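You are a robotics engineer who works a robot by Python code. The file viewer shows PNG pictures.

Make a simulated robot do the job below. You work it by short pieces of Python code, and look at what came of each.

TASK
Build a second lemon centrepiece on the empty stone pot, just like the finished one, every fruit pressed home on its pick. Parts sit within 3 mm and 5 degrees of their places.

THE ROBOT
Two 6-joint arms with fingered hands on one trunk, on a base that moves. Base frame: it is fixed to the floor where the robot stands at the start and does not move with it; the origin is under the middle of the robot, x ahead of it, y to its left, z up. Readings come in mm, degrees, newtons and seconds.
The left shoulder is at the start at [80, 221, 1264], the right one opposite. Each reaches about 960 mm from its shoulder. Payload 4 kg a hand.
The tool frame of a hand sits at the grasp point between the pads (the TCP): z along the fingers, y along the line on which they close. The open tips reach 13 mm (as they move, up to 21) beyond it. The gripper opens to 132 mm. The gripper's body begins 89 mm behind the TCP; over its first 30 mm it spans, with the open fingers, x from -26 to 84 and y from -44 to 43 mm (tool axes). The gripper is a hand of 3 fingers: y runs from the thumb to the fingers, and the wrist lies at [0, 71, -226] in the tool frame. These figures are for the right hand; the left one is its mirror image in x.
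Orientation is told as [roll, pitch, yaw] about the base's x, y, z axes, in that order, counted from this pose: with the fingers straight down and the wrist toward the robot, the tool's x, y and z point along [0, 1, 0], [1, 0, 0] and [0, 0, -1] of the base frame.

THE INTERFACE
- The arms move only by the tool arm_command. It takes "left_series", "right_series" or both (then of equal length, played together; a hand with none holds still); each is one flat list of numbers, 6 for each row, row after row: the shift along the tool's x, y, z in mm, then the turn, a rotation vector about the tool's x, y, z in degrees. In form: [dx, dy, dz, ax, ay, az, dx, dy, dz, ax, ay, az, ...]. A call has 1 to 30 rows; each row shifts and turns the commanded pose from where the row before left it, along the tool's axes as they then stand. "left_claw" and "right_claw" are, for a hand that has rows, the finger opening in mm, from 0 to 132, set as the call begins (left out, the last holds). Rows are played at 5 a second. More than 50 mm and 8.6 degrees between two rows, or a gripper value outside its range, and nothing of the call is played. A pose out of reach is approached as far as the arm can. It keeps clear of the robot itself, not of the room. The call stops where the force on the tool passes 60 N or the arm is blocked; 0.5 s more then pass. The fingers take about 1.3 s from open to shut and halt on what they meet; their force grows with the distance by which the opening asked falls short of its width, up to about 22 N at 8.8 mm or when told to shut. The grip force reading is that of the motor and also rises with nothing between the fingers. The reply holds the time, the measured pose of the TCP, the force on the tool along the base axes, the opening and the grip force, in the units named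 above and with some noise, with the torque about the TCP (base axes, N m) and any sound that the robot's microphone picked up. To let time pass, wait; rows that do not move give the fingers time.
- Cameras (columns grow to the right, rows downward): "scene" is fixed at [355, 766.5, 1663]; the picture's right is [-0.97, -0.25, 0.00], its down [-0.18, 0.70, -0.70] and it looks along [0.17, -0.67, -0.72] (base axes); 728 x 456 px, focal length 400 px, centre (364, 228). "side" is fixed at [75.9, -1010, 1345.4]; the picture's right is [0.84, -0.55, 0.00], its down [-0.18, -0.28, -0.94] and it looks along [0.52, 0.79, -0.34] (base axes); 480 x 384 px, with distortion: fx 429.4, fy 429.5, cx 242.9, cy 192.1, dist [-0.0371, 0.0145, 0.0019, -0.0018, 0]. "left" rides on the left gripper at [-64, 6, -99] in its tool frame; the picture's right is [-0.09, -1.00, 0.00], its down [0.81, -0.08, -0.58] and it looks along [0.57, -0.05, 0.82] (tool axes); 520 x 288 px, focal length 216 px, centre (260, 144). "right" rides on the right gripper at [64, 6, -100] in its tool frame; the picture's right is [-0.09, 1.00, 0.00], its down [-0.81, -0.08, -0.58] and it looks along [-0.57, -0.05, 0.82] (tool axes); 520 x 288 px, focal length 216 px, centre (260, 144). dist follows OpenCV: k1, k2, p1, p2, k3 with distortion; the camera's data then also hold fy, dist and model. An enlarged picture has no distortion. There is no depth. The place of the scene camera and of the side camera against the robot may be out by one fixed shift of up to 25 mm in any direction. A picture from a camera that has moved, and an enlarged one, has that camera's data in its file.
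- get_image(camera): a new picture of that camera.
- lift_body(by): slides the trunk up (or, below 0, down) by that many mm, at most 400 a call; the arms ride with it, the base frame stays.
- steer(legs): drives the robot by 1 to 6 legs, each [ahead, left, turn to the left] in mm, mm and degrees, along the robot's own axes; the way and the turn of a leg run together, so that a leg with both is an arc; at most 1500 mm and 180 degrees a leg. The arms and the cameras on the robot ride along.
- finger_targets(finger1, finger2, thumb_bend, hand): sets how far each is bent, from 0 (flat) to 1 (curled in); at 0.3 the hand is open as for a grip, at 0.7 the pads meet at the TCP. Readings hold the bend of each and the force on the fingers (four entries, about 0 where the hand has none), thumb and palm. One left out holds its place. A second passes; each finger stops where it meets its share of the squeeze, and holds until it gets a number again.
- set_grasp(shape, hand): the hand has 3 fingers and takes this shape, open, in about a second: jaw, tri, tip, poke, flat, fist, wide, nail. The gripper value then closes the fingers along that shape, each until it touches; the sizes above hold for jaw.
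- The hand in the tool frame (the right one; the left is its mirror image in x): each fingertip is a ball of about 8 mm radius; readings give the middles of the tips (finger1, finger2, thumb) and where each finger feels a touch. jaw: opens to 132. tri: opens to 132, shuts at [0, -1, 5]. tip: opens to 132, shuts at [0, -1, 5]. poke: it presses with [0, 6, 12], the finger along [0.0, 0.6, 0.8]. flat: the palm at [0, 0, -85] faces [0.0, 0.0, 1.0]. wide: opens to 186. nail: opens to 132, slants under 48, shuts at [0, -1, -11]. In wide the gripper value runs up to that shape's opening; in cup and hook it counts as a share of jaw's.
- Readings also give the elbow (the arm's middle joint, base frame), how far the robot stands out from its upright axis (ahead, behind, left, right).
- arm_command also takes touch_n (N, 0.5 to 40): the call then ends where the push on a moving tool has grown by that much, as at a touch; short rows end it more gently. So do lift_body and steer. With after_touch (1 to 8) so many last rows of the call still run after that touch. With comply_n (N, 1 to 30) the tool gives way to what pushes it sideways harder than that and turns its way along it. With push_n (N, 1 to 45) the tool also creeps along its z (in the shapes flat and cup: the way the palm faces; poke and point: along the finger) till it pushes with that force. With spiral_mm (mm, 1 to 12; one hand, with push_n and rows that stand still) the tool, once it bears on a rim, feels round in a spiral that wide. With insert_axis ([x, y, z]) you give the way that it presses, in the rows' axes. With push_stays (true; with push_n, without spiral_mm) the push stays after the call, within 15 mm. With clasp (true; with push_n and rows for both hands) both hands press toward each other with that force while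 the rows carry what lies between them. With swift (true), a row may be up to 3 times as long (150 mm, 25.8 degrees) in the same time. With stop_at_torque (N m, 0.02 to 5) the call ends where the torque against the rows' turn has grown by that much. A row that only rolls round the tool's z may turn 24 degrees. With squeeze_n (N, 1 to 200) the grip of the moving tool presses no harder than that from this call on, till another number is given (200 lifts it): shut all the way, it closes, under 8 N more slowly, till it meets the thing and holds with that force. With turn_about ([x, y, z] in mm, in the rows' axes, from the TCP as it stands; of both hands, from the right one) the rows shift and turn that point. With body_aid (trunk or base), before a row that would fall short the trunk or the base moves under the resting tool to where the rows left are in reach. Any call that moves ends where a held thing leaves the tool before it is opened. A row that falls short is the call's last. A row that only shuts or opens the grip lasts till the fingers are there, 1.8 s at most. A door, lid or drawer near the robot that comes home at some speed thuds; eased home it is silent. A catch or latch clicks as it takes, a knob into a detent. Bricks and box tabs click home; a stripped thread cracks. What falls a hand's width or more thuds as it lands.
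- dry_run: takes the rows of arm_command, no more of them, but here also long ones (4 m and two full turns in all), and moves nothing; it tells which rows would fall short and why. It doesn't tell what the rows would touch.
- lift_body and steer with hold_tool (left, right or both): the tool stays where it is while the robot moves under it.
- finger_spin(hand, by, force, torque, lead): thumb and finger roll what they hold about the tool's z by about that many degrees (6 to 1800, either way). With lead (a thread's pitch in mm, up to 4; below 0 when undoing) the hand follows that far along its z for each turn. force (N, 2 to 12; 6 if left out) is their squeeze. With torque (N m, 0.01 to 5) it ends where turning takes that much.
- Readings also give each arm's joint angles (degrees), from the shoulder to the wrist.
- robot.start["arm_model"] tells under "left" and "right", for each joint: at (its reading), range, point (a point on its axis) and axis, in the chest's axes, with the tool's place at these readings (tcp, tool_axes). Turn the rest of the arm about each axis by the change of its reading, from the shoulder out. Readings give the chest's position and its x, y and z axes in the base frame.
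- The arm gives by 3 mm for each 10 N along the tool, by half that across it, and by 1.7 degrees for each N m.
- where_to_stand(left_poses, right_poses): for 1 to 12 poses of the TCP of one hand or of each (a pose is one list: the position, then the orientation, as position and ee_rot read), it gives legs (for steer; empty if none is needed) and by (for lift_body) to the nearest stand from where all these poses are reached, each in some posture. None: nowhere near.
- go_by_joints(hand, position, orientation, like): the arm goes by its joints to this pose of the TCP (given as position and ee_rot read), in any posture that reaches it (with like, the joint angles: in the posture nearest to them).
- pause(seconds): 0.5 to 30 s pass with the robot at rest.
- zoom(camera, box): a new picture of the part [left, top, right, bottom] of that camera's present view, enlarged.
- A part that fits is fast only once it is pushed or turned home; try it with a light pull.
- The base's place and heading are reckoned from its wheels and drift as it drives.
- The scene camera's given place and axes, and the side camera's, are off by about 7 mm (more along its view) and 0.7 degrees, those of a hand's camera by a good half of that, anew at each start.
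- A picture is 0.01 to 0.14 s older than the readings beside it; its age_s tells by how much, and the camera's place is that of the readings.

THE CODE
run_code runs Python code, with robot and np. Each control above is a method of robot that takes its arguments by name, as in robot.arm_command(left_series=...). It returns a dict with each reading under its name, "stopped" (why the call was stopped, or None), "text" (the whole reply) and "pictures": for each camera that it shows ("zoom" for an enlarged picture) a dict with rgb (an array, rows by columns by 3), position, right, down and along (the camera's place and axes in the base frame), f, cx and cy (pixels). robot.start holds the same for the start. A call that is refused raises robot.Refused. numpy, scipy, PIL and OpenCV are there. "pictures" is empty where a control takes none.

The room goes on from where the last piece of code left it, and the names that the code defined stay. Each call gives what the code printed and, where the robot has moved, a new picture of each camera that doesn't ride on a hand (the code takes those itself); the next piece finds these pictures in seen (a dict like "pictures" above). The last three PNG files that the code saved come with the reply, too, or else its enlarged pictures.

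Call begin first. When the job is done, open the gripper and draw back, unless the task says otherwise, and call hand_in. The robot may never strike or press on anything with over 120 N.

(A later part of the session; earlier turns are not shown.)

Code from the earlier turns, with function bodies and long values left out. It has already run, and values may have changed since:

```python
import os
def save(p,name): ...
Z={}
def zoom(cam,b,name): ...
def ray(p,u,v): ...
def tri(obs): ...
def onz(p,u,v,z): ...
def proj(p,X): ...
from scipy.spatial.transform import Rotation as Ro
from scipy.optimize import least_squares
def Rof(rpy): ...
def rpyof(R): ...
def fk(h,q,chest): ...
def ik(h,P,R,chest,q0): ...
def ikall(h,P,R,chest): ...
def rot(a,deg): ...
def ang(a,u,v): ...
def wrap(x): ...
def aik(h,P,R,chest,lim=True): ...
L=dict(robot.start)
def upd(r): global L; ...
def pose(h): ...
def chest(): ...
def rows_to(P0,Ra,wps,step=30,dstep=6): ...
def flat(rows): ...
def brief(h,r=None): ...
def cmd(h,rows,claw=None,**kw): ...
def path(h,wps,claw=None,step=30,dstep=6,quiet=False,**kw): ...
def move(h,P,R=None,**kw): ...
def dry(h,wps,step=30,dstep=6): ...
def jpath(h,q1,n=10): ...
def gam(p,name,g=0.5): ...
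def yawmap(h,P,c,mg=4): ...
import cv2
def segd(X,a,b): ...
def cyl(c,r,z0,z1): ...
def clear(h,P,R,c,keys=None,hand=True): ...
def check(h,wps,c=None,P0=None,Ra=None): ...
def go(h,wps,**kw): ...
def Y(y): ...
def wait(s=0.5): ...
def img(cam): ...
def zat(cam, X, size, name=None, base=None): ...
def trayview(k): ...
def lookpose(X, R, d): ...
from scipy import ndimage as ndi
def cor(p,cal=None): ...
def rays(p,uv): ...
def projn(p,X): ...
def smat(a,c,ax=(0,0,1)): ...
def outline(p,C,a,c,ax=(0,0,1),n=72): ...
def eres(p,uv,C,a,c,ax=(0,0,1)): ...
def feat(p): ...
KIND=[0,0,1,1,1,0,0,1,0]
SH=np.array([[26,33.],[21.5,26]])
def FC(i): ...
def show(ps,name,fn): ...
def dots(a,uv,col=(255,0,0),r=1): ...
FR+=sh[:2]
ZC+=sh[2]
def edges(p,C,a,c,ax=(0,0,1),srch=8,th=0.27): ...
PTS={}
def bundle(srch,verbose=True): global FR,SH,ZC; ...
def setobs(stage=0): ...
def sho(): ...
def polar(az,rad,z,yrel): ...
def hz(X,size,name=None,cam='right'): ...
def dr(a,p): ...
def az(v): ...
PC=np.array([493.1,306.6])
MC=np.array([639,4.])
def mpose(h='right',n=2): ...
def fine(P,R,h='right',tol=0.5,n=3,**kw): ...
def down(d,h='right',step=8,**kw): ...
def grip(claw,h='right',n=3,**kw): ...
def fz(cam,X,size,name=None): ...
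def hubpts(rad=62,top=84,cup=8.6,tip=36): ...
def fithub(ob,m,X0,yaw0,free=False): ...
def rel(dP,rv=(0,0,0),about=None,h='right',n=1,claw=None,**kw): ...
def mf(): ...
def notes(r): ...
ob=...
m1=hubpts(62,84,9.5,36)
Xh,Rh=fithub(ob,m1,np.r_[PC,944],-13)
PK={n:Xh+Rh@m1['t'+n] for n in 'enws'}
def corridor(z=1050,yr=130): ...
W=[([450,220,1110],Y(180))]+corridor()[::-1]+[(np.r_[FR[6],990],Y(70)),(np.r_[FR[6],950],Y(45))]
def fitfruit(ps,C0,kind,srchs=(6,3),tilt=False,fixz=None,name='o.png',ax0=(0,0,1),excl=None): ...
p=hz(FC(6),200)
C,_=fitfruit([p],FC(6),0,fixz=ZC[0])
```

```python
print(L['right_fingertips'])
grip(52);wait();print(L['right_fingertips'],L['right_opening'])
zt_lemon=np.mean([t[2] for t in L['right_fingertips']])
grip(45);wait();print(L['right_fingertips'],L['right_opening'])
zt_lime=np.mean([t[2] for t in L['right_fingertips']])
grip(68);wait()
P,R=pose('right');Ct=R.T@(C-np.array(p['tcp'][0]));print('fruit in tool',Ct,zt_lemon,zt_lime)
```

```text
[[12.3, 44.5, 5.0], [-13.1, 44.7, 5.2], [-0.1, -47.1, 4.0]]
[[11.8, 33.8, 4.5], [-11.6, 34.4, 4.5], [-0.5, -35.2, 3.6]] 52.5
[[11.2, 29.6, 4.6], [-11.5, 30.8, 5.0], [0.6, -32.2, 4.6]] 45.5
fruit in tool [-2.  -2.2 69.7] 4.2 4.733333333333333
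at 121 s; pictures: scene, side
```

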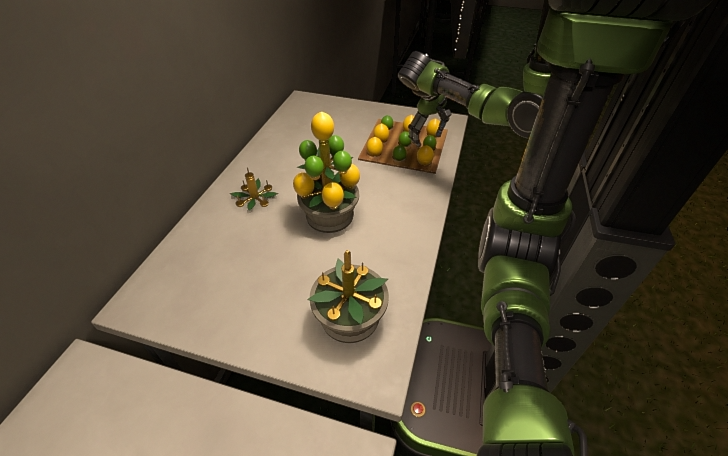

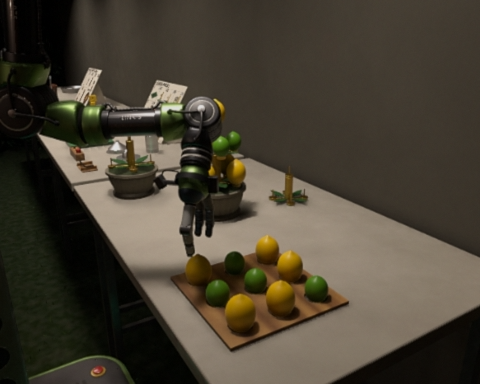

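```python
def level(yaw=None,h='right'):
    P,R=mpose(h,3);y=rpyof(R)[2] if yaw is None else yaw
    return np.degrees(Ro.from_matrix(Y(y)@R.T).as_rotvec())
def intool(kind,C0,size=220,fixz=None,name='o.png',n=2):
    out=[]
    for k in range(n):
        wait();p=hz(C0,size);C,_=fitfruit([p],C0,kind,fixz=fixz,name=name if k==n-1 else None)
        out.append(p['tcp'][1].T@(C-p['tcp'][0]))
    return np.mean(out,0),C
P,R=pose('right')
rel(R@[-2,-2.8,0]+[0,0,-5],level(43))
r=down(50,step=8,touch_n=4);print(r['stopped'])
Ct,C=intool(0,FC(6),260,fixz=ZC[0]);print(Ct);brief('right')
```

```text
None
fruit [412.38, -311.39, 880.87] tilt [0.0, 0.0] n [56] med 0.1
fruit [412.47, -311.46, 880.88] tilt [0.0, 0.0] n [54] med 0.11
[-0.1  2.3 14.7]
right t 126.4 pos [410.7, -312.9, 895.6] rot [0.1, 0.3, 42.9] F [-0.1, -0.7, 0.2] T [-0.01, 0.01, 0.01] open 66.9 grip 0.0 q [32.0, -12.5, 0.0, 95.2, -38.7, -94.0, -73.9] chest [138.7, 110.2, 1575.2] stopped None
at 126 s; pictures: scene, side, o.png
```

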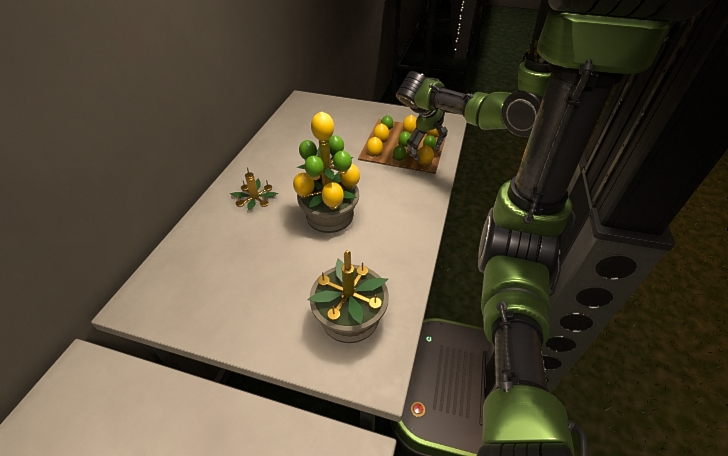

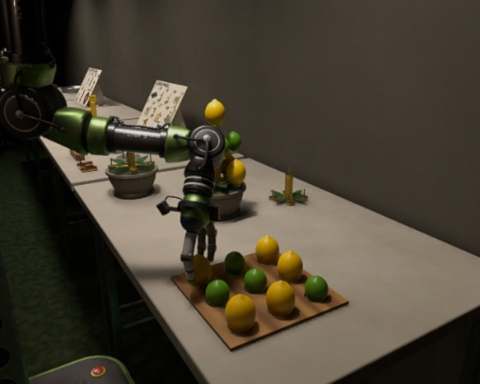

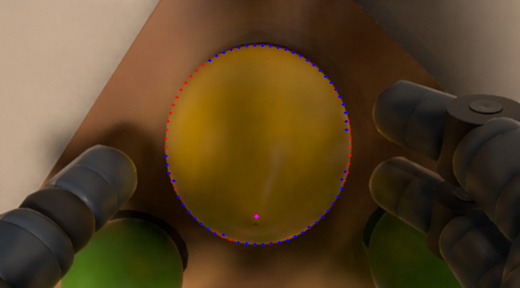

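```python
d=Ct-[0,0.6,6.0];cmd('right',[np.r_[d/3,0,0,0]]*3)
wait();pb=hz(FC(6),260,'f0')
r=grip(0,n=5);wait();brief('right');print(L['right_fingertips'],L['right_finger forces'],L.get('right_touch'),notes(r))
hz(FC(6),260,'f1')
r=down(-30,step=5);print(mf(),notes(r));r=down(-60,step=12);print(mf(),notes(r));brief('right')
P,R=pose('right');C=P+R@[0,0.6,6]
ps=[hz(C,260,'f2'),fz('side',C,80,'f3'),fz('scene',C,122,'f4')]
fitfruit(ps,C,0,tilt=True)
show([Z['f0'],Z['f1'],Z['f2']],'o2.png',lambda a,p:None)
for k in range(5): os.remove(f'f{k}.png')
```

```text
right t 130.1 pos [412.6, -310.4, 886.3] rot [0.2, 0.2, 43.0] F [0.3, 0.4, -0.5] T [-0.01, -0.02, -0.01] open 44.3 grip 21.8 q [31.6, -12.2, 0.0, 93.5, -38.6, -93.2, -72.6] chest [138.7, 110.1, 1575.2] stopped None
[[11.7, 29.9, 5.6], [-12.7, 30.6, 4.6], [0.8, -29.1, 3.4]] [9.4, 8.7, 0.0, 0.0, 18.9, 0.0] [[7.9, 26.5, 6.1], [-8.9, 25.3, 6.3], [0.4, -23.6, 4.0]] []
[ 0.1 -0.1 -0.8] []
[ 0.1  0.3 -0.5] []
right t 134.6 pos [411.5, -311.0, 976.8] rot [0.2, 0.3, 42.9] F [0.5, 0.2, -1.7] T [0.01, 0.01, -0.01] open 43.9 grip 21.9 q [31.5, -14.1, 0.0, 110.2, -40.1, -104.7, -82.2] chest [138.7, 110.2, 1575.2] stopped None
fruit [413.87, -309.1, 972.16] tilt [-4.2, 1.8] n [15, 35, 38] med 0.29
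at 135 s; pictures: scene, side, o.png, o2.png
```

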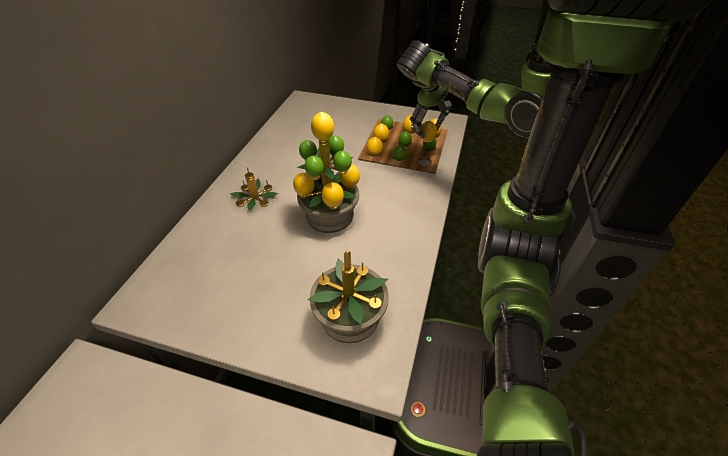

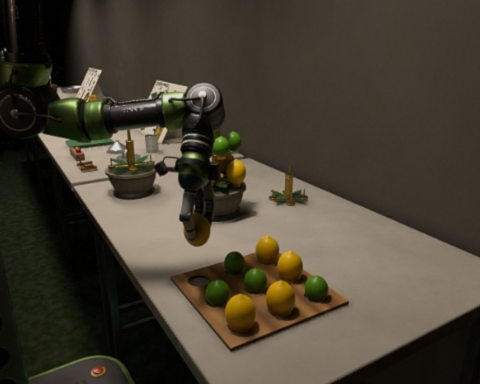

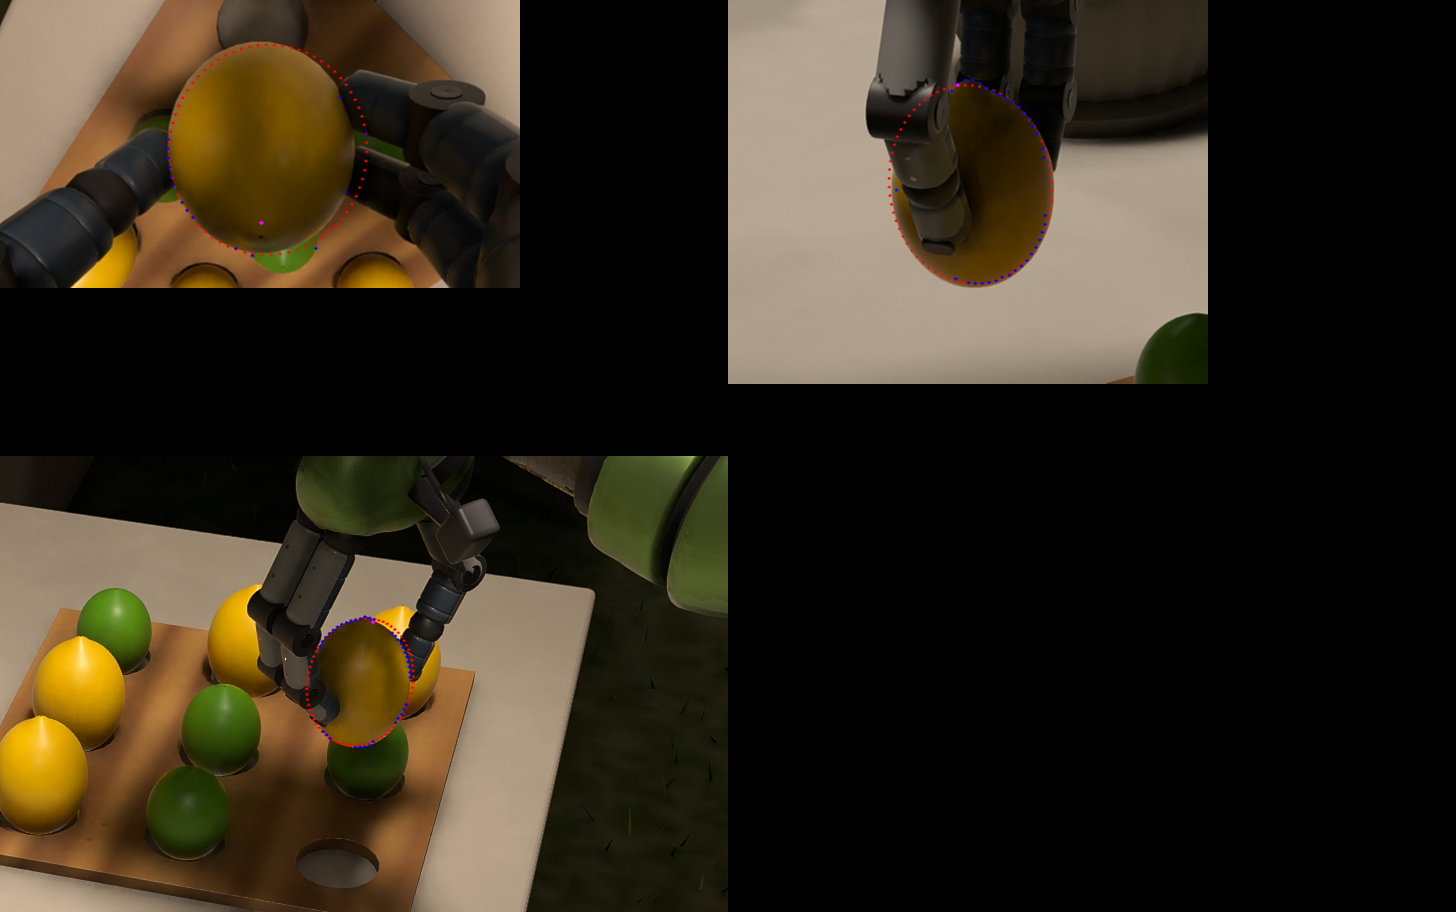

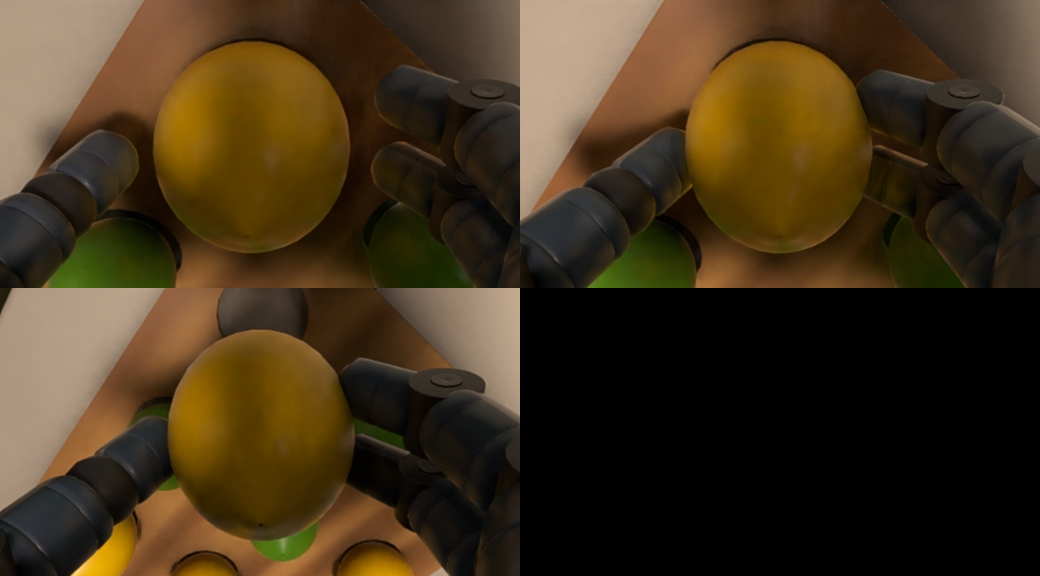

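```python
r=grip(0,n=5,squeeze_n=12);wait();brief('right');print(L['right_fingertips'],L['right_finger forces'],notes(r))
P,R=pose('right');C=P+R@[0,0.6,6]
hz(C,220,'f2')
Z['m0']=fz('scene',np.r_[MC,1030],200);Z['m3']=fz('scene',np.r_[MC,1130],122)
sh2=np.array([-12.5,4,-18])
for nm,C0,k,ps in (('top',[651.5,1.6,1160.4],0,['m3','m1']),('lemon',[596.3,-31.7,1003],0,['m0','m2']),('lemon',[617.5,55,1001],0,['m0','m2']),('lime',[601.7,13.8,1078.6],1,['m0','m2']),('lime',[699,-9.6,1078.6],1,['m0','m2'])):
    print(nm,end=' ');fitfruit([Z[n] for n in ps],np.array(C0)+sh2,k,srchs=(6,3,2),name='o.png' if nm=='top' else None)
```

```text
right t 136.4 pos [411.5, -311.0, 976.7] rot [0.1, 0.2, 42.9] F [-0.3, 0.4, -0.3] T [-0.01, 0.0, -0.01] open 43.7 grip 12.5 q [31.5, -14.1, 0.0, 110.2, -40.1, -104.7, -82.2] chest [138.7, 110.1, 1575.2] stopped None
[[11.7, 29.9, 5.6], [-11.5, 28.7, 5.3], [0.3, -30.5, 4.2]] [5.2, 5.0, 0.0, 0.0, 10.6, 0.0] []
top fruit [637.04, 3.27, 1138.87] tilt [0.0, 0.0] n [49, 42] med 0.19
lemon fruit [584.4, -29.02, 981.56] tilt [0.0, 0.0] n [40, 40] med 0.17
lemon fruit [604.75, 56.25, 981.86] tilt [0.0, 0.0] n [47, 27] med 0.16
lime fruit [588.7, 15.36, 1058.46] tilt [0.0, 0.0] n [43, 44] med 0.27
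lime fruit [685.58, -8.8, 1057.38] tilt [0.0, 0.0] n [49, 40] med 0.15
at 136 s; pictures: scene, side, f2.png, o.png
```

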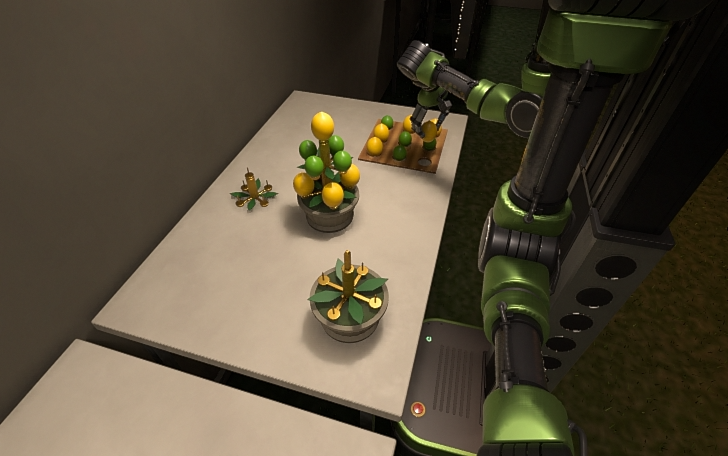

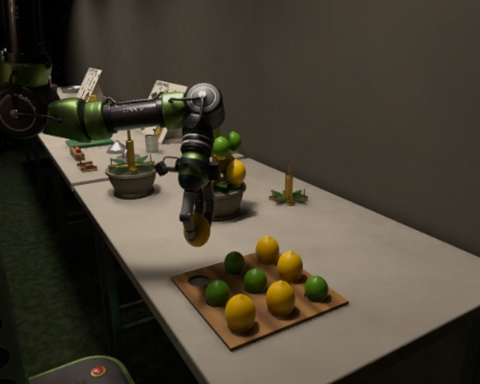

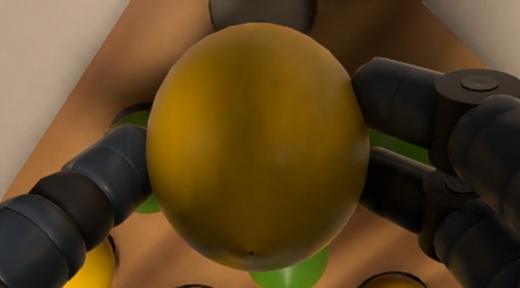

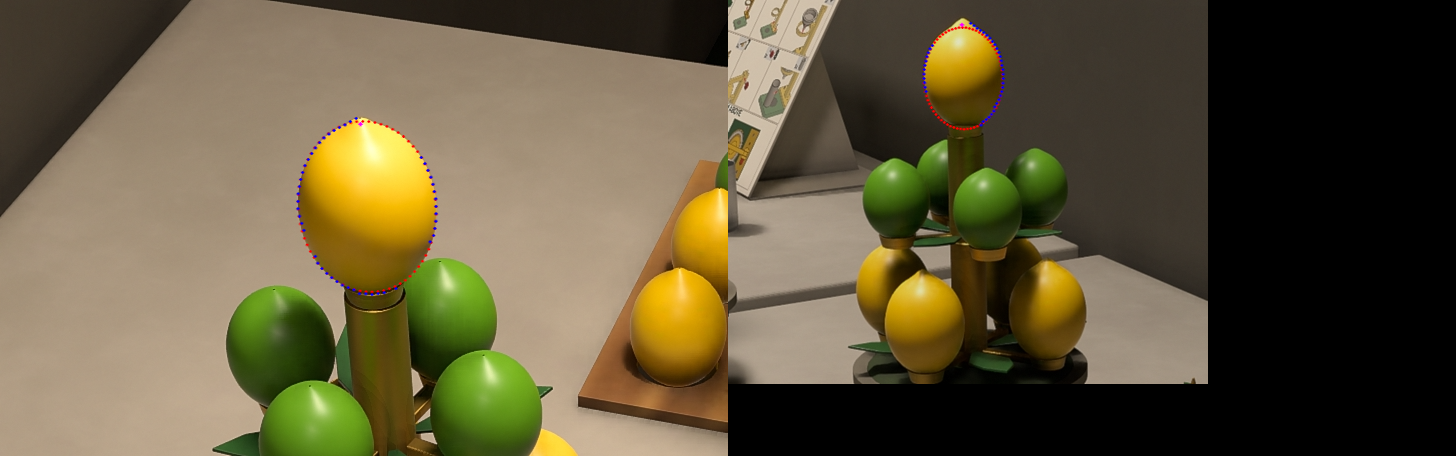

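```python
W=[(np.r_[FR[6],1000],Y(65))]+corridor(1050,135)+[([385,190,1050],Y(205)),([375,290,1050],Y(224)),(np.r_[PK['w'][:2],1045],Y(224))]
go('right',W,step=30,dstep=6)
rel([0,0,-15],level(224),n=3);wait()
def gmat(a,c,ax,yd,sy,sx):
    ax=ax/np.linalg.norm(ax);y=yd-ax*(ax@yd);y/=np.linalg.norm(y);x=np.cross(y,ax)
    return np.outer(ax,ax)/c+np.outer(y,y)/(a*sy)+np.outer(x,x)/(a*sx)
def outl2(p,C,S,n=120):
    o=S@(p['position']-C);D=np.linalg.norm(o);e=o/D
    u=np.cross(e,[0.3,0.5,0.1]);u/=np.linalg.norm(u);v=np.cross(e,u);th=np.linspace(0,2*np.pi,n,endpoint=False)
    X=(e/D+np.sqrt(1-1/D**2)*(np.outer(np.cos(th),u)+np.outer(np.sin(th),v)))@np.linalg.inv(S)+C;return projn(p,X),X
def edges2(p,C,S,ax,c,srch):
    A=cv2.GaussianBlur(np.asarray(p['rgb']).astype(np.float32),(0,0),0.8);F=(A[...,1]-A[...,2])/(A.sum(2)+12);H,W=F.shape
    uv,X=outl2(p,C,S);ctr=projn(p,C)[0];ppm=p['f']/np.linalg.norm(C-p['position']);out=[]
    for j,w in enumerate(uv):
        if abs((X[j]-C)@ax)>0.93*c: continue
        t=uv[(j+1)%len(uv)]-uv[j-1];n=np.array([t[1],-t[0]]);n/=np.linalg.norm(n)
        if n@(w-ctr)<0:n=-n
        s=np.arange(-srch*ppm-4,srch*ppm+4,0.25);pts=w+np.outer(s,n)
        if not((pts[:,0]>1)&(pts[:,0]<W-1)&(pts[:,1]>1)&(pts[:,1]<H-1)).all(): continue
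        mc=lambda I: ndi.map_coordinates(I,[pts[:,1]-.5,pts[:,0]-.5],order=1)
        f=mc(F);col=np.stack([mc(A[...,i]) for i in range(3)],1);g=np.linalg.norm(ndi.gaussian_filter1d(col,2,axis=0,order=1),axis=1)
        k=np.arange(14,len(s)-14);df=f[k-14]-f[k+14];sc=g[k]*np.clip(df,0,.15)*(f[k-14]>0.16)*(f[k+14]<0.27)
        m=np.argmax(sc)
        if sc[m]<0.04 or df[m]<0.05 or m in(0,len(k)-1): continue
        m=k[m];m=m-3+np.argmax(g[m-3:m+4]);out.append(pts[m])
    return np.array(out).reshape(-1,2)
NIB=[38.0,28.5]
def fit2(ps,C0,kind,yd=(0,1,0),nibs=(),srchs=(5,2.5,1.5),name='o.png',held=True,tiltsd=4):
    a,c=SH[kind];cp=[cor(p) for p in ps];yd=np.array(yd,float)
    x=np.r_[C0,0,0,0.97 if held else 1,1,np.zeros(2*len(ps))]
    def un(x):
        ax=np.array([x[3],x[4],1]);ax/=np.linalg.norm(ax);return x[:3],ax,gmat(a,c,ax,yd,x[5],x[6])
    def Ck(x,k): return x[:3]+x[7+2*k]*cp[k]['right']+x[8+2*k]*cp[k]['down']
    for s in srchs:
        C,ax,S=un(x);E=[edges2(p,Ck(x,k),S,ax,c,s) for k,p in enumerate(cp)]
        def f(x):
            C,ax,S=un(x);r=[]
            for k,(p,uv) in enumerate(zip(cp,E)):
                if not len(uv): continue
                o=S@(p['position']-Ck(x,k));d=rays(p,uv)@S;d/=np.linalg.norm(d,axis=1)[:,None]
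                e=(np.linalg.norm(np.cross(o,d),axis=1)-1)*a/.3;r.append(np.sign(e)*np.sqrt(np.log1p(e*e))*.6)
            for k,uv in nibs:
                X=Ck(x,k)+ax*NIB[kind];r.append((projn(cp[k],X)[0]-uv)*np.linalg.norm(X-cp[k]['position'])/cp[k]['f']/.3)
            r.append(np.degrees(x[3:5])/tiltsd);r.append([(x[5]-(0.97 if held else 1))/.03,(x[6]-1)/.02])
            r.append(x[7:]/np.repeat([0.9 if p['cam']=='right' else .4 for p in cp],2));return np.concatenate(r)
        so=least_squares(f,x,x_scale='jac');x=so.x
    C,ax,S=un(x);it=iter(range(len(cp)))
    def dr(im,p):
        k=next(it);dots(im,outl2(cp[k],Ck(x,k),S,60)[0],r=.7);dots(im,E[k],(0,0,255),.8)
        u,v=projn(cp[k],Ck(x,k)+ax*NIB[kind])[0];cv2.circle(im,(int(u*16-8),int(v*16-8)),7*16,(255,0,255),1,cv2.LINE_AA,4)
    if name: show(ps,name,dr)
    sd=np.sqrt(np.diag(np.linalg.inv(so.jac.T@so.jac)))
    print('fruit',C.round(2).tolist(),'tilt',np.degrees(ax[:2]).round(1).tolist(),'+-',np.degrees(sd[3:5]).round(1).tolist(),'scale',x[5:7].round(3).tolist(),'n',[len(e) for e in E],'offs',x[7:].round(1).tolist(),'bottom',(C-ax*(c-3)).round(1).tolist())
    return C,ax
def look(C):
    return [fz('scene',C,122),fz('side',C,80),hz(C,220)]
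P,R=pose('right');C=P+R@[0,0.6,6];ps=look(C)
C,ax=fit2(ps,C,0,R[:,1]);print(PK['w'],R.T@(C-P));brief('right')
```

```text
check True margin 12.3 jump 5 clear {'model': 39, 'new': 60} q [ -67.    6.    0.  101.  -15.  -70. -157.]
right t 146.0 pos [432.4, 319.2, 1045.4] rot [0.0, 0.3, -136.0] F [-1.5, -0.9, -0.5] T [-0.03, -0.01, 0.0] open 43.6 grip 11.9 q [-66.6, 5.6, 0.0, 101.6, -15.2, -69.9, -157.1] chest [138.3, 112.3, 1576.3] stopped None
fruit [434.46, 318.27, 1025.2] tilt [1.2, 0.1] +- [0.6, 0.6] scale [0.954, 0.991] n [98, 59, 116] offs [0.2, -0.3, 0.1, -0.3, -0.9, -0.4] bottom [433.8, 318.2, 994.2]
[433.  320.3 978.9] [ 0.9 -0.7  5.4]
right t 149.1 pos [433.3, 318.4, 1030.6] rot [0.0, 0.2, -136.1] F [0.2, -0.1, -1.0] T [-0.01, 0.02, 0.04] open 43.6 grip 11.8 q [-66.6, 5.3, 0.0, 99.5, -15.5, -67.5, -156.4] chest [138.3, 112.4, 1576.3] stopped None
at 149 s; pictures: scene, side, o.png
```

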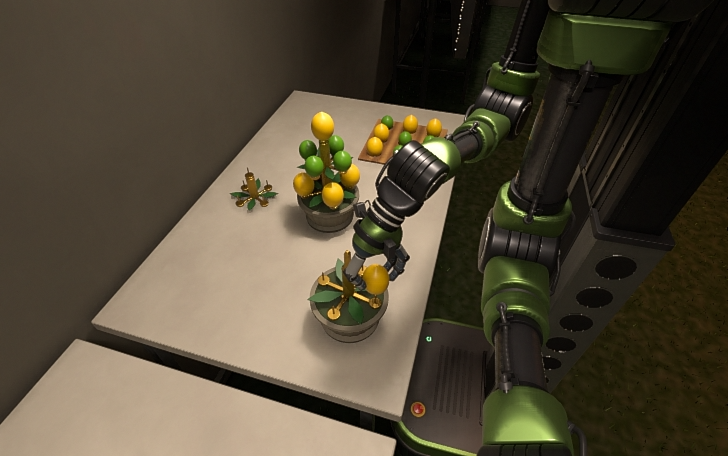

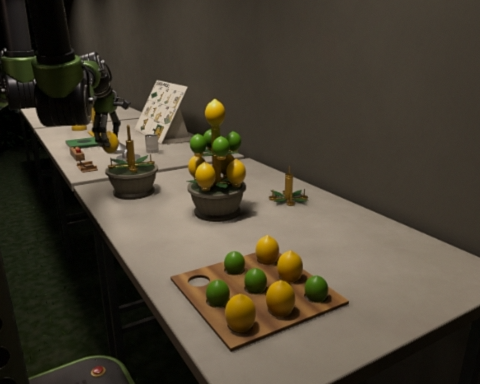

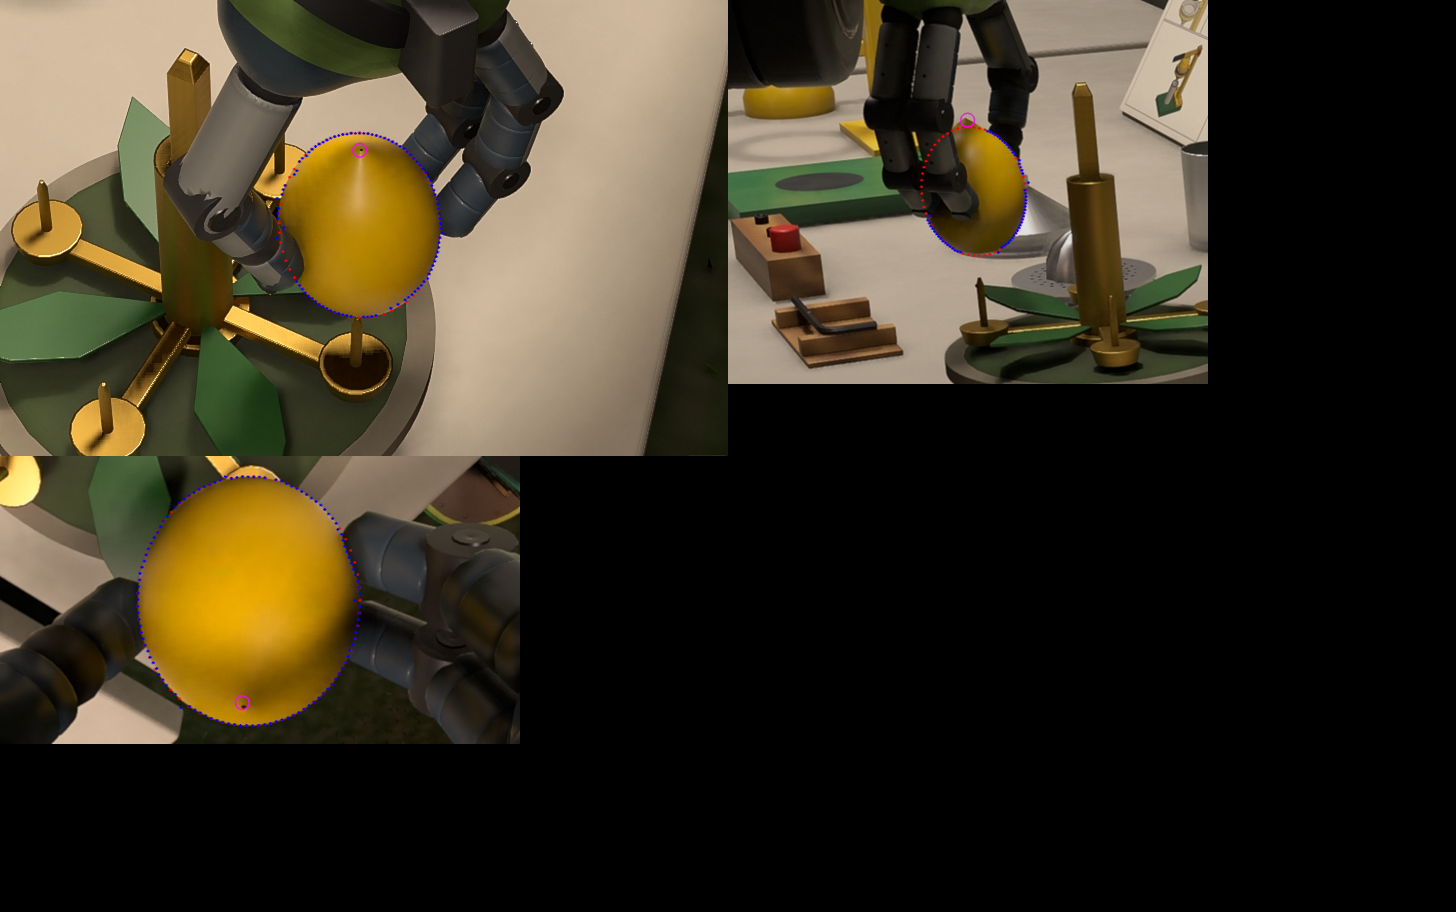

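```python
def findnib(p,C,ax,kind,rad=9):
    q=cor(p);u,v=projn(q,C+ax*NIB[kind])[0];g=np.log(np.asarray(p['rgb']).astype(np.float32)[...,:2].sum(2)+20)
    bh=cv2.morphologyEx(cv2.GaussianBlur(g,(0,0),.7),cv2.MORPH_BLACKHAT,cv2.getStructuringElement(cv2.MORPH_ELLIPSE,(7,7)))
    yy,xx=np.mgrid[:g.shape[0],:g.shape[1]];bh=bh*(np.hypot(xx+.5-u,yy+.5-v)<rad);j=np.unravel_index(np.argmax(bh),bh.shape)
    w=np.clip(bh-bh[j]*.4,0,None)*(np.hypot(xx-j[1],yy-j[0])<3)
    return np.array([(w*xx).sum()/w.sum()+.5,(w*yy).sum()/w.sum()+.5]),bh[j]
def measure(kind,C0=None,name='o.png'):
    wait();P,R=pose('right');C=P+R@[0.5,0,5.5] if C0 is None else C0;ps=look(C)
    C,ax=fit2(ps,C,kind,R[:,1],name=None);nb=[]
    for k in (0,2):
        uv,s=findnib(ps[k],C,ax,kind,9 if k==0 else 14);print('nib',k,uv,round(float(s),2),end='; ')
        if s>0.08: nb.append((k,uv))
    C,ax=fit2(ps,C,kind,R[:,1],nibs=nb,srchs=(3,1.5),name=name);print('in tool',R.T@(C-P),R.T@ax*57.3)
    return C,ax
def align(C,ax,kind,pick,dz=0):
    B=C-ax*(SH[kind][1]-3);rv=np.degrees(np.cross(ax,[0,0,1]));d=np.r_[pick[:2]-B[:2],dz];print('align',d.round(2).tolist(),rv.round(2).tolist())
    rel(d,rv,about=B,n=2)
C,ax=measure(0,name=None);align(C,ax,0,PK['w'],-8)
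C,ax=measure(0)
```

```text
fruit [434.51, 318.3, 1025.27] tilt [1.2, 0.0] +- [0.6, 0.6] scale [0.954, 0.99] n [98, 60, 114] offs [0.2, -0.3, 0.2, -0.3, -0.8, -0.5] bottom [433.8, 318.3, 994.3]
nib 0 [363.7 151. ] 0.64; nib 2 [246.7 251.1] 0.93; fruit [434.5, 318.35, 1025.32] tilt [0.5, 0.2] +- [0.3, 0.4] scale [0.953, 0.99] n [99, 61, 115] offs [0.2, -0.4, 0.2, -0.3, -0.9, -0.5] bottom [434.3, 318.2, 994.3]
in tool [ 0.9 -0.8  5.4] [  0.2  -0.7 -57.3]
align [-1.25, 2.11, -8.0] [0.21, -0.45, 0.0]
fruit [432.68, 320.57, 1017.52] tilt [0.8, -1.1] +- [0.5, 0.7] scale [0.948, 0.989] n [99, 62, 116] offs [0.2, -0.4, 0.4, -0.3, -0.4, 0.6] bottom [432.3, 321.2, 986.5]
nib 0 [368.1 150.5] 0.78; nib 2 [255.8 258.3] 0.91; fruit [432.64, 320.66, 1017.53] tilt [-0.1, -0.4] +- [0.3, 0.4] scale [0.948, 0.988] n [100, 64, 114] offs [0.2, -0.6, 0.4, -0.3, -0.4, 0.6] bottom [432.7, 320.9, 986.5]
in tool [ 0.5 -0.1  5. ] [  0.2   0.2 -57.3]
at 151 s; pictures: scene, side, o.png
```

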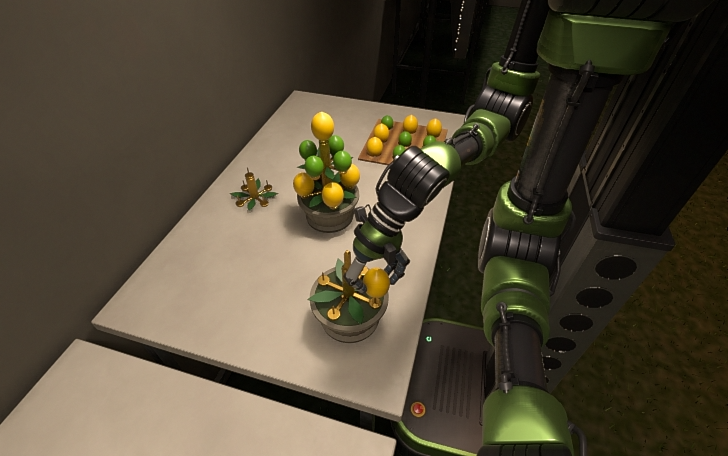

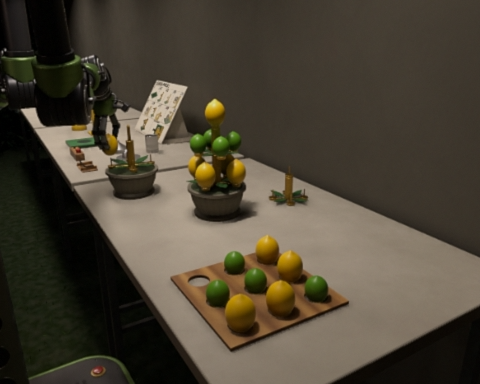

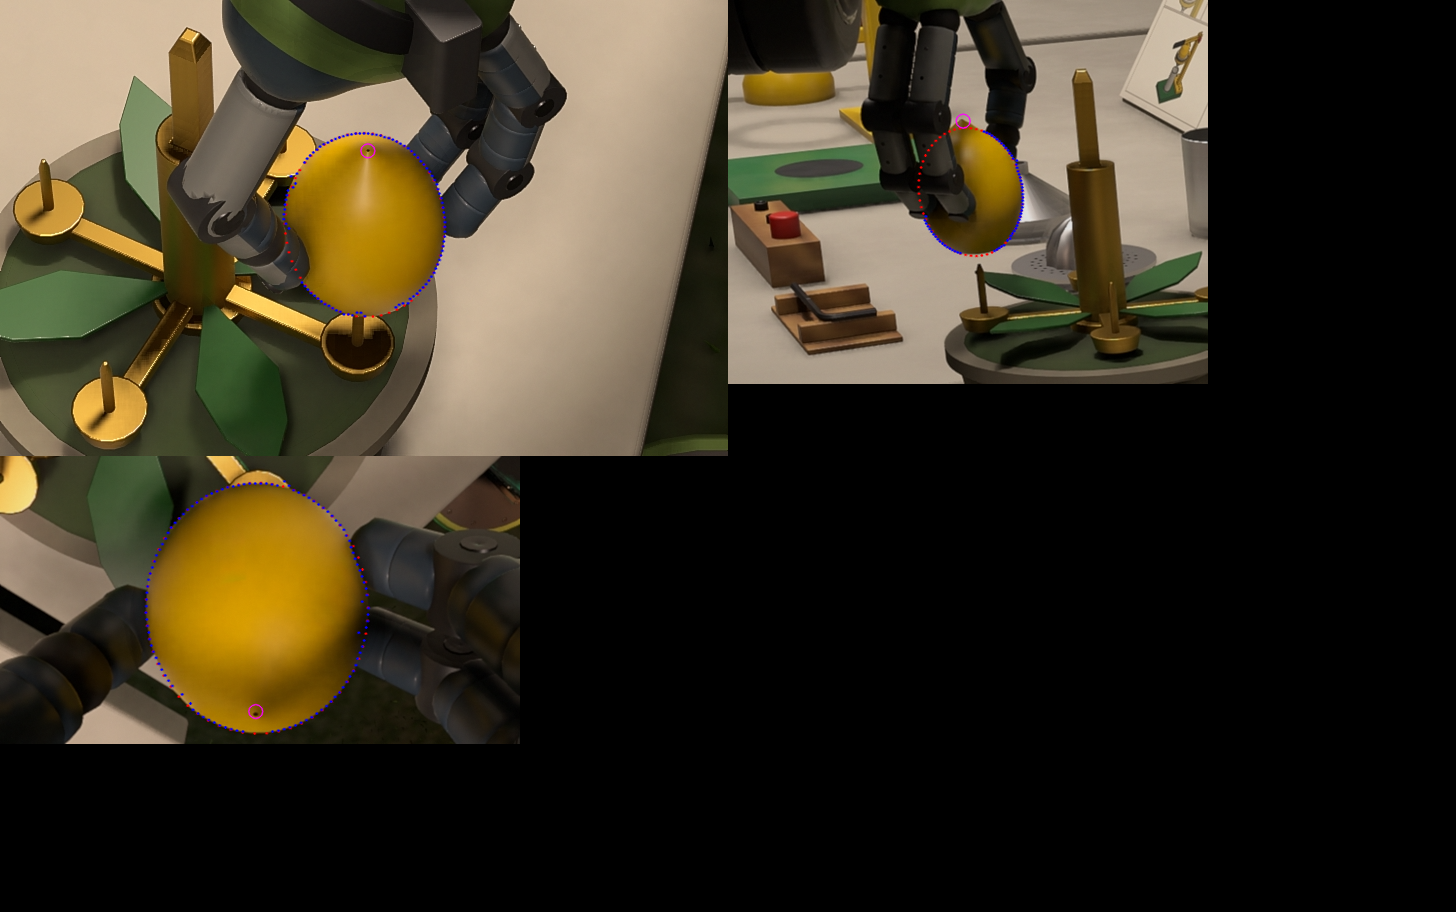

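```python
rel([0.3,-0.4,0])
def steps(n,d=2,fmax=9):
    tot=0
    for i in range(n):
        P,R=pose('right');r=cmd('right',[np.r_[R.T@[0,0,-d],0,0,0]]+[np.zeros(6)]*3);tot+=d
        F=np.array(L['right_mean force']);print(tot,L['right_position'],F,L['right_ft_torque'],L['right_opening'],L['right_finger forces'][:2],L['right_finger forces'][4],notes(r))
        if F[2]>fmax or np.linalg.norm(F[:2])>6 or r['stopped']: break
steps(10)
C,ax=measure(0)
```

```text
2 [431.7, 321.4, 1021.4] [-0.5 -0.1 -0.7] [0.01, -0.03, 0.04] 44.4 [6.0, 6.2] 11.7 []
4 [433.5, 321.2, 1019.5] [-0.1  0.1 -1. ] [0.01, 0.01, -0.02] 44.4 [6.0, 6.1] 11.6 []
6 [432.4, 321.2, 1017.1] [-0.3 -0.1 -0.8] [0.01, -0.01, -0.04] 44.4 [6.0, 6.1] 11.6 []
8 [431.8, 322.1, 1015.0] [ 0.   0.2 -1.1] [0.03, 0.03, -0.02] 44.4 [6.1, 6.2] 11.5 []
10 [432.3, 321.2, 1013.6] [ 0.1 -0.1 -0.9] [-0.01, -0.01, 0.0] 44.4 [6.0, 6.1] 11.5 []
12 [432.2, 321.2, 1010.5] [ 0.2  0.1 -1.2] [-0.04, -0.02, 0.03] 44.4 [5.7, 5.8] 11.1 []
14 [431.1, 321.0, 1007.9] [-0.2  0.4 -0.8] [-0.03, 0.03, 0.0] 44.2 [4.9, 5.4] 10.3 []
16 [432.7, 320.9, 1007.0] [ 0.1  0.2 -1.1] [0.01, -0.01, 0.01] 44.2 [4.9, 5.4] 10.3 []
18 [432.4, 320.5, 1004.4] [-0.1  0.3 -1. ] [-0.02, -0.01, -0.01] 44.2 [5.0, 5.3] 10.1 []
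20 [431.5, 320.6, 1003.3] [ 0.1  0.1 -0.8] [-0.02, 0.0, -0.04] 44.2 [4.9, 5.5] 10.0 []
fruit [433.13, 319.83, 997.56] tilt [1.8, -2.4] +- [0.5, 0.7] scale [0.949, 0.993] n [91, 64, 117] offs [0.1, -0.5, 0.2, -0.4, -0.2, -0.1] bottom [432.1, 321.1, 966.6]
nib 0 [362.6 152.1] 0.79; nib 2 [250.9 247.9] 0.95; fruit [433.05, 319.96, 997.5] tilt [0.7, -0.8] +- [0.3, 0.4] scale [0.95, 0.994] n [100, 64, 116] offs [0.1, -0.8, 0.3, -0.5, -0.2, -0.1] bottom [432.7, 320.4, 966.5]
in tool [ 1.5 -0.8  5.8] [  1.1  -0.2 -57.3]
at 161 s; pictures: scene, side, o.png
```

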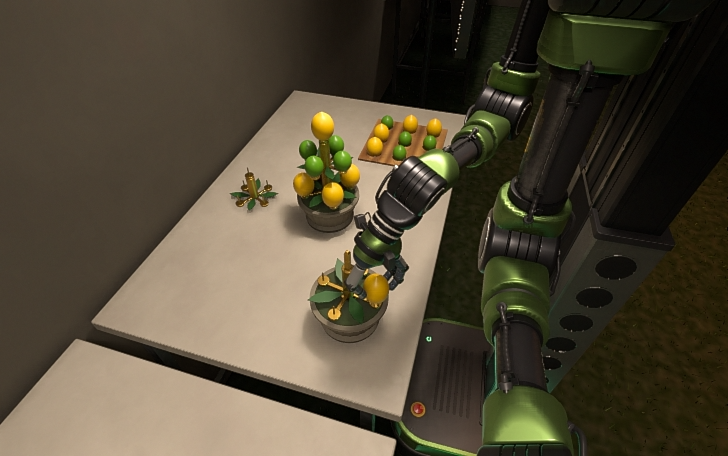

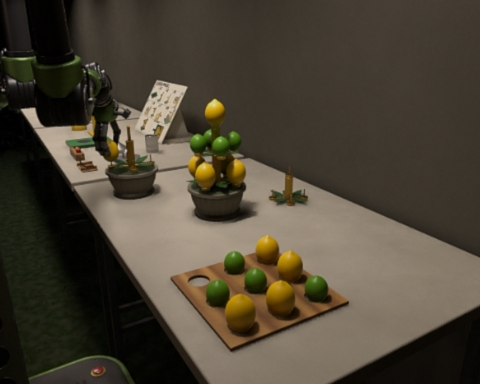

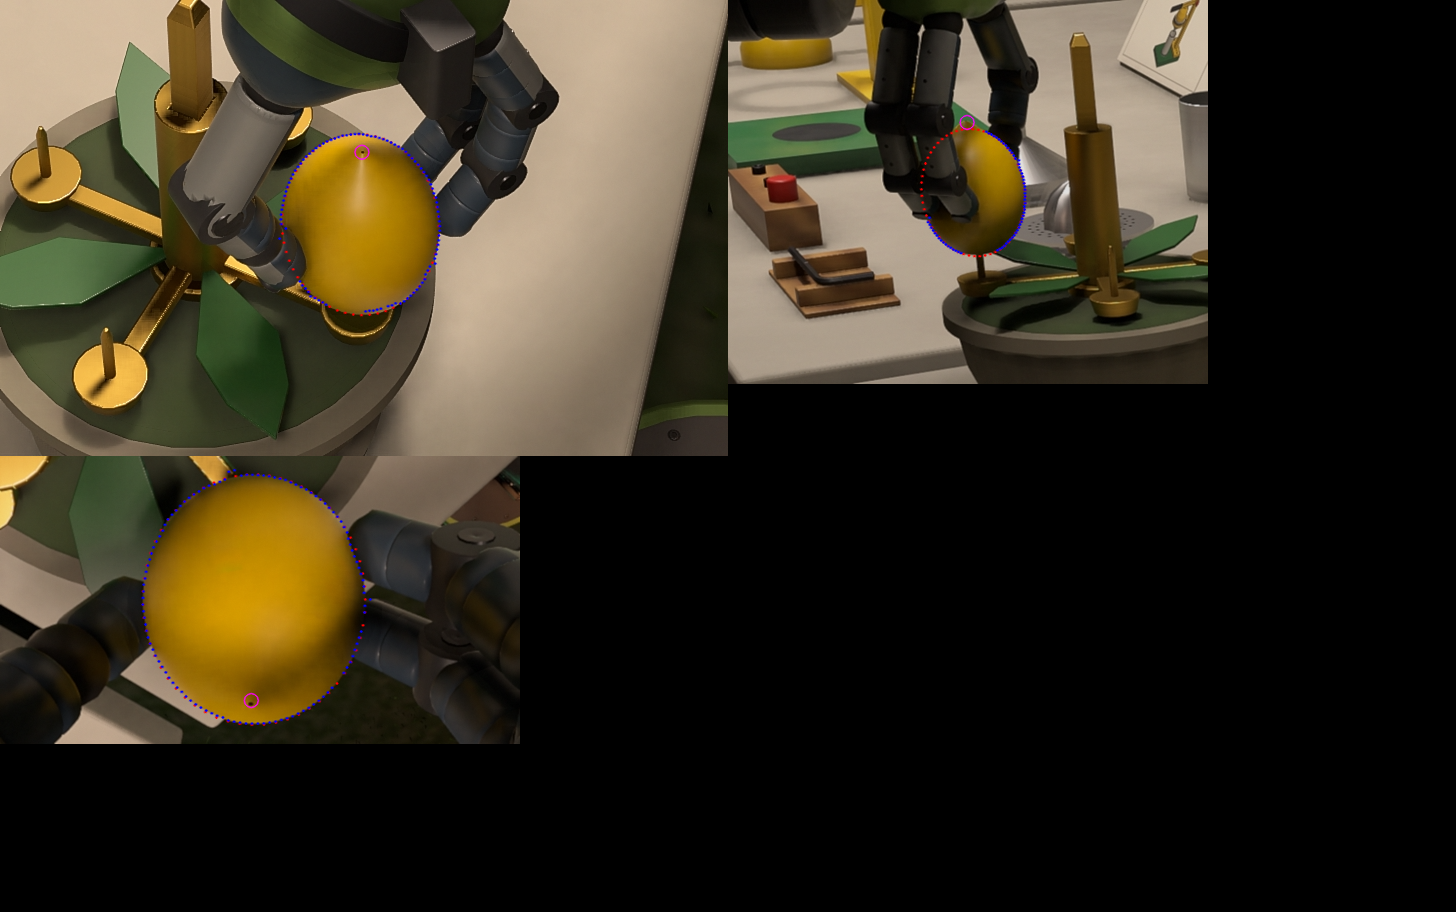

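```python
steps(12,1.5,fmax=8)
C,ax=measure(0)
```

```text
1.5 [432.0, 322.0, 1002.2] [ 0.1 -0.1 -0.7] [0.02, 0.0, 0.02] 44.2 [5.1, 5.5] 10.0 []
3.0 [432.4, 320.0, 999.6] [ 0.2  0.5 -0.9] [0.02, -0.03, 0.01] 44.0 [4.9, 5.3] 10.2 []
4.5 [431.0, 320.9, 998.6] [-0.4 -0.1 -0.7] [-0.04, -0.01, 0.03] 44.0 [5.0, 5.6] 10.0 []
6.0 [431.9, 320.4, 996.8] [ 0.2  0.1 -0.9] [0.01, 0.01, -0.01] 44.0 [4.9, 5.5] 10.1 []
7.5 [433.3, 320.8, 995.5] [ 0.2  0.4 -0.8] [0.01, 0.03, -0.01] 44.0 [4.9, 5.5] 10.3 []
9.0 [431.7, 321.6, 994.0] [-0.2  0.1 -1.2] [0.0, -0.01, 0.01] 44.0 [5.1, 5.5] 9.9 []
10.5 [432.0, 321.0, 992.7] [ 0.1  0.  -0.9] [0.02, -0.01, -0.01] 44.0 [5.1, 5.5] 10.0 []
12.0 [431.0, 321.9, 991.3] [ 0.2  0.  -0.9] [0.03, -0.01, 0.02] 44.0 [4.9, 5.5] 10.1 []
13.5 [432.7, 319.8, 988.0] [ 0.1 -0.1 -1.1] [-0.01, -0.01, 0.02] 44.0 [4.8, 5.6] 10.2 []
15.0 [432.6, 320.4, 987.5] [ 0.1  0.5 -0.2] [0.04, 0.01, -0.01] 44.0 [4.9, 5.6] 10.4 ['heard: snap']
16.5 [432.5, 320.5, 987.1] [-0.1  0.2  2.7] [0.01, 0.0, 0.0] 44.0 [5.3, 6.0] 10.6 []
18.0 [432.9, 320.8, 988.5] [-0.3 -0.2  5.2] [-0.02, -0.03, 0.01] 44.1 [5.7, 6.4] 11.0 []
fruit [432.92, 320.05, 982.47] tilt [1.2, -1.4] +- [0.5, 0.6] scale [0.949, 0.993] n [105, 63, 116] offs [0.1, -0.5, 0.2, -0.2, -0.4, 0.7] bottom [432.3, 320.8, 951.5]
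nib 0 [368.3 155.9] 0.66; nib 2 [256.7 255.3] 0.91; fruit [432.84, 320.28, 982.42] tilt [0.3, -0.5] +- [0.3, 0.3] scale [0.949, 0.996] n [105, 61, 117] offs [0.1, -0.7, 0.3, -0.3, -0.4, 0.5] bottom [432.7, 320.6, 951.4]
in tool [0.4 0.5 6.1] [  0.5  -0.1 -57.3]
at 172 s; pictures: scene, side, o.png
```

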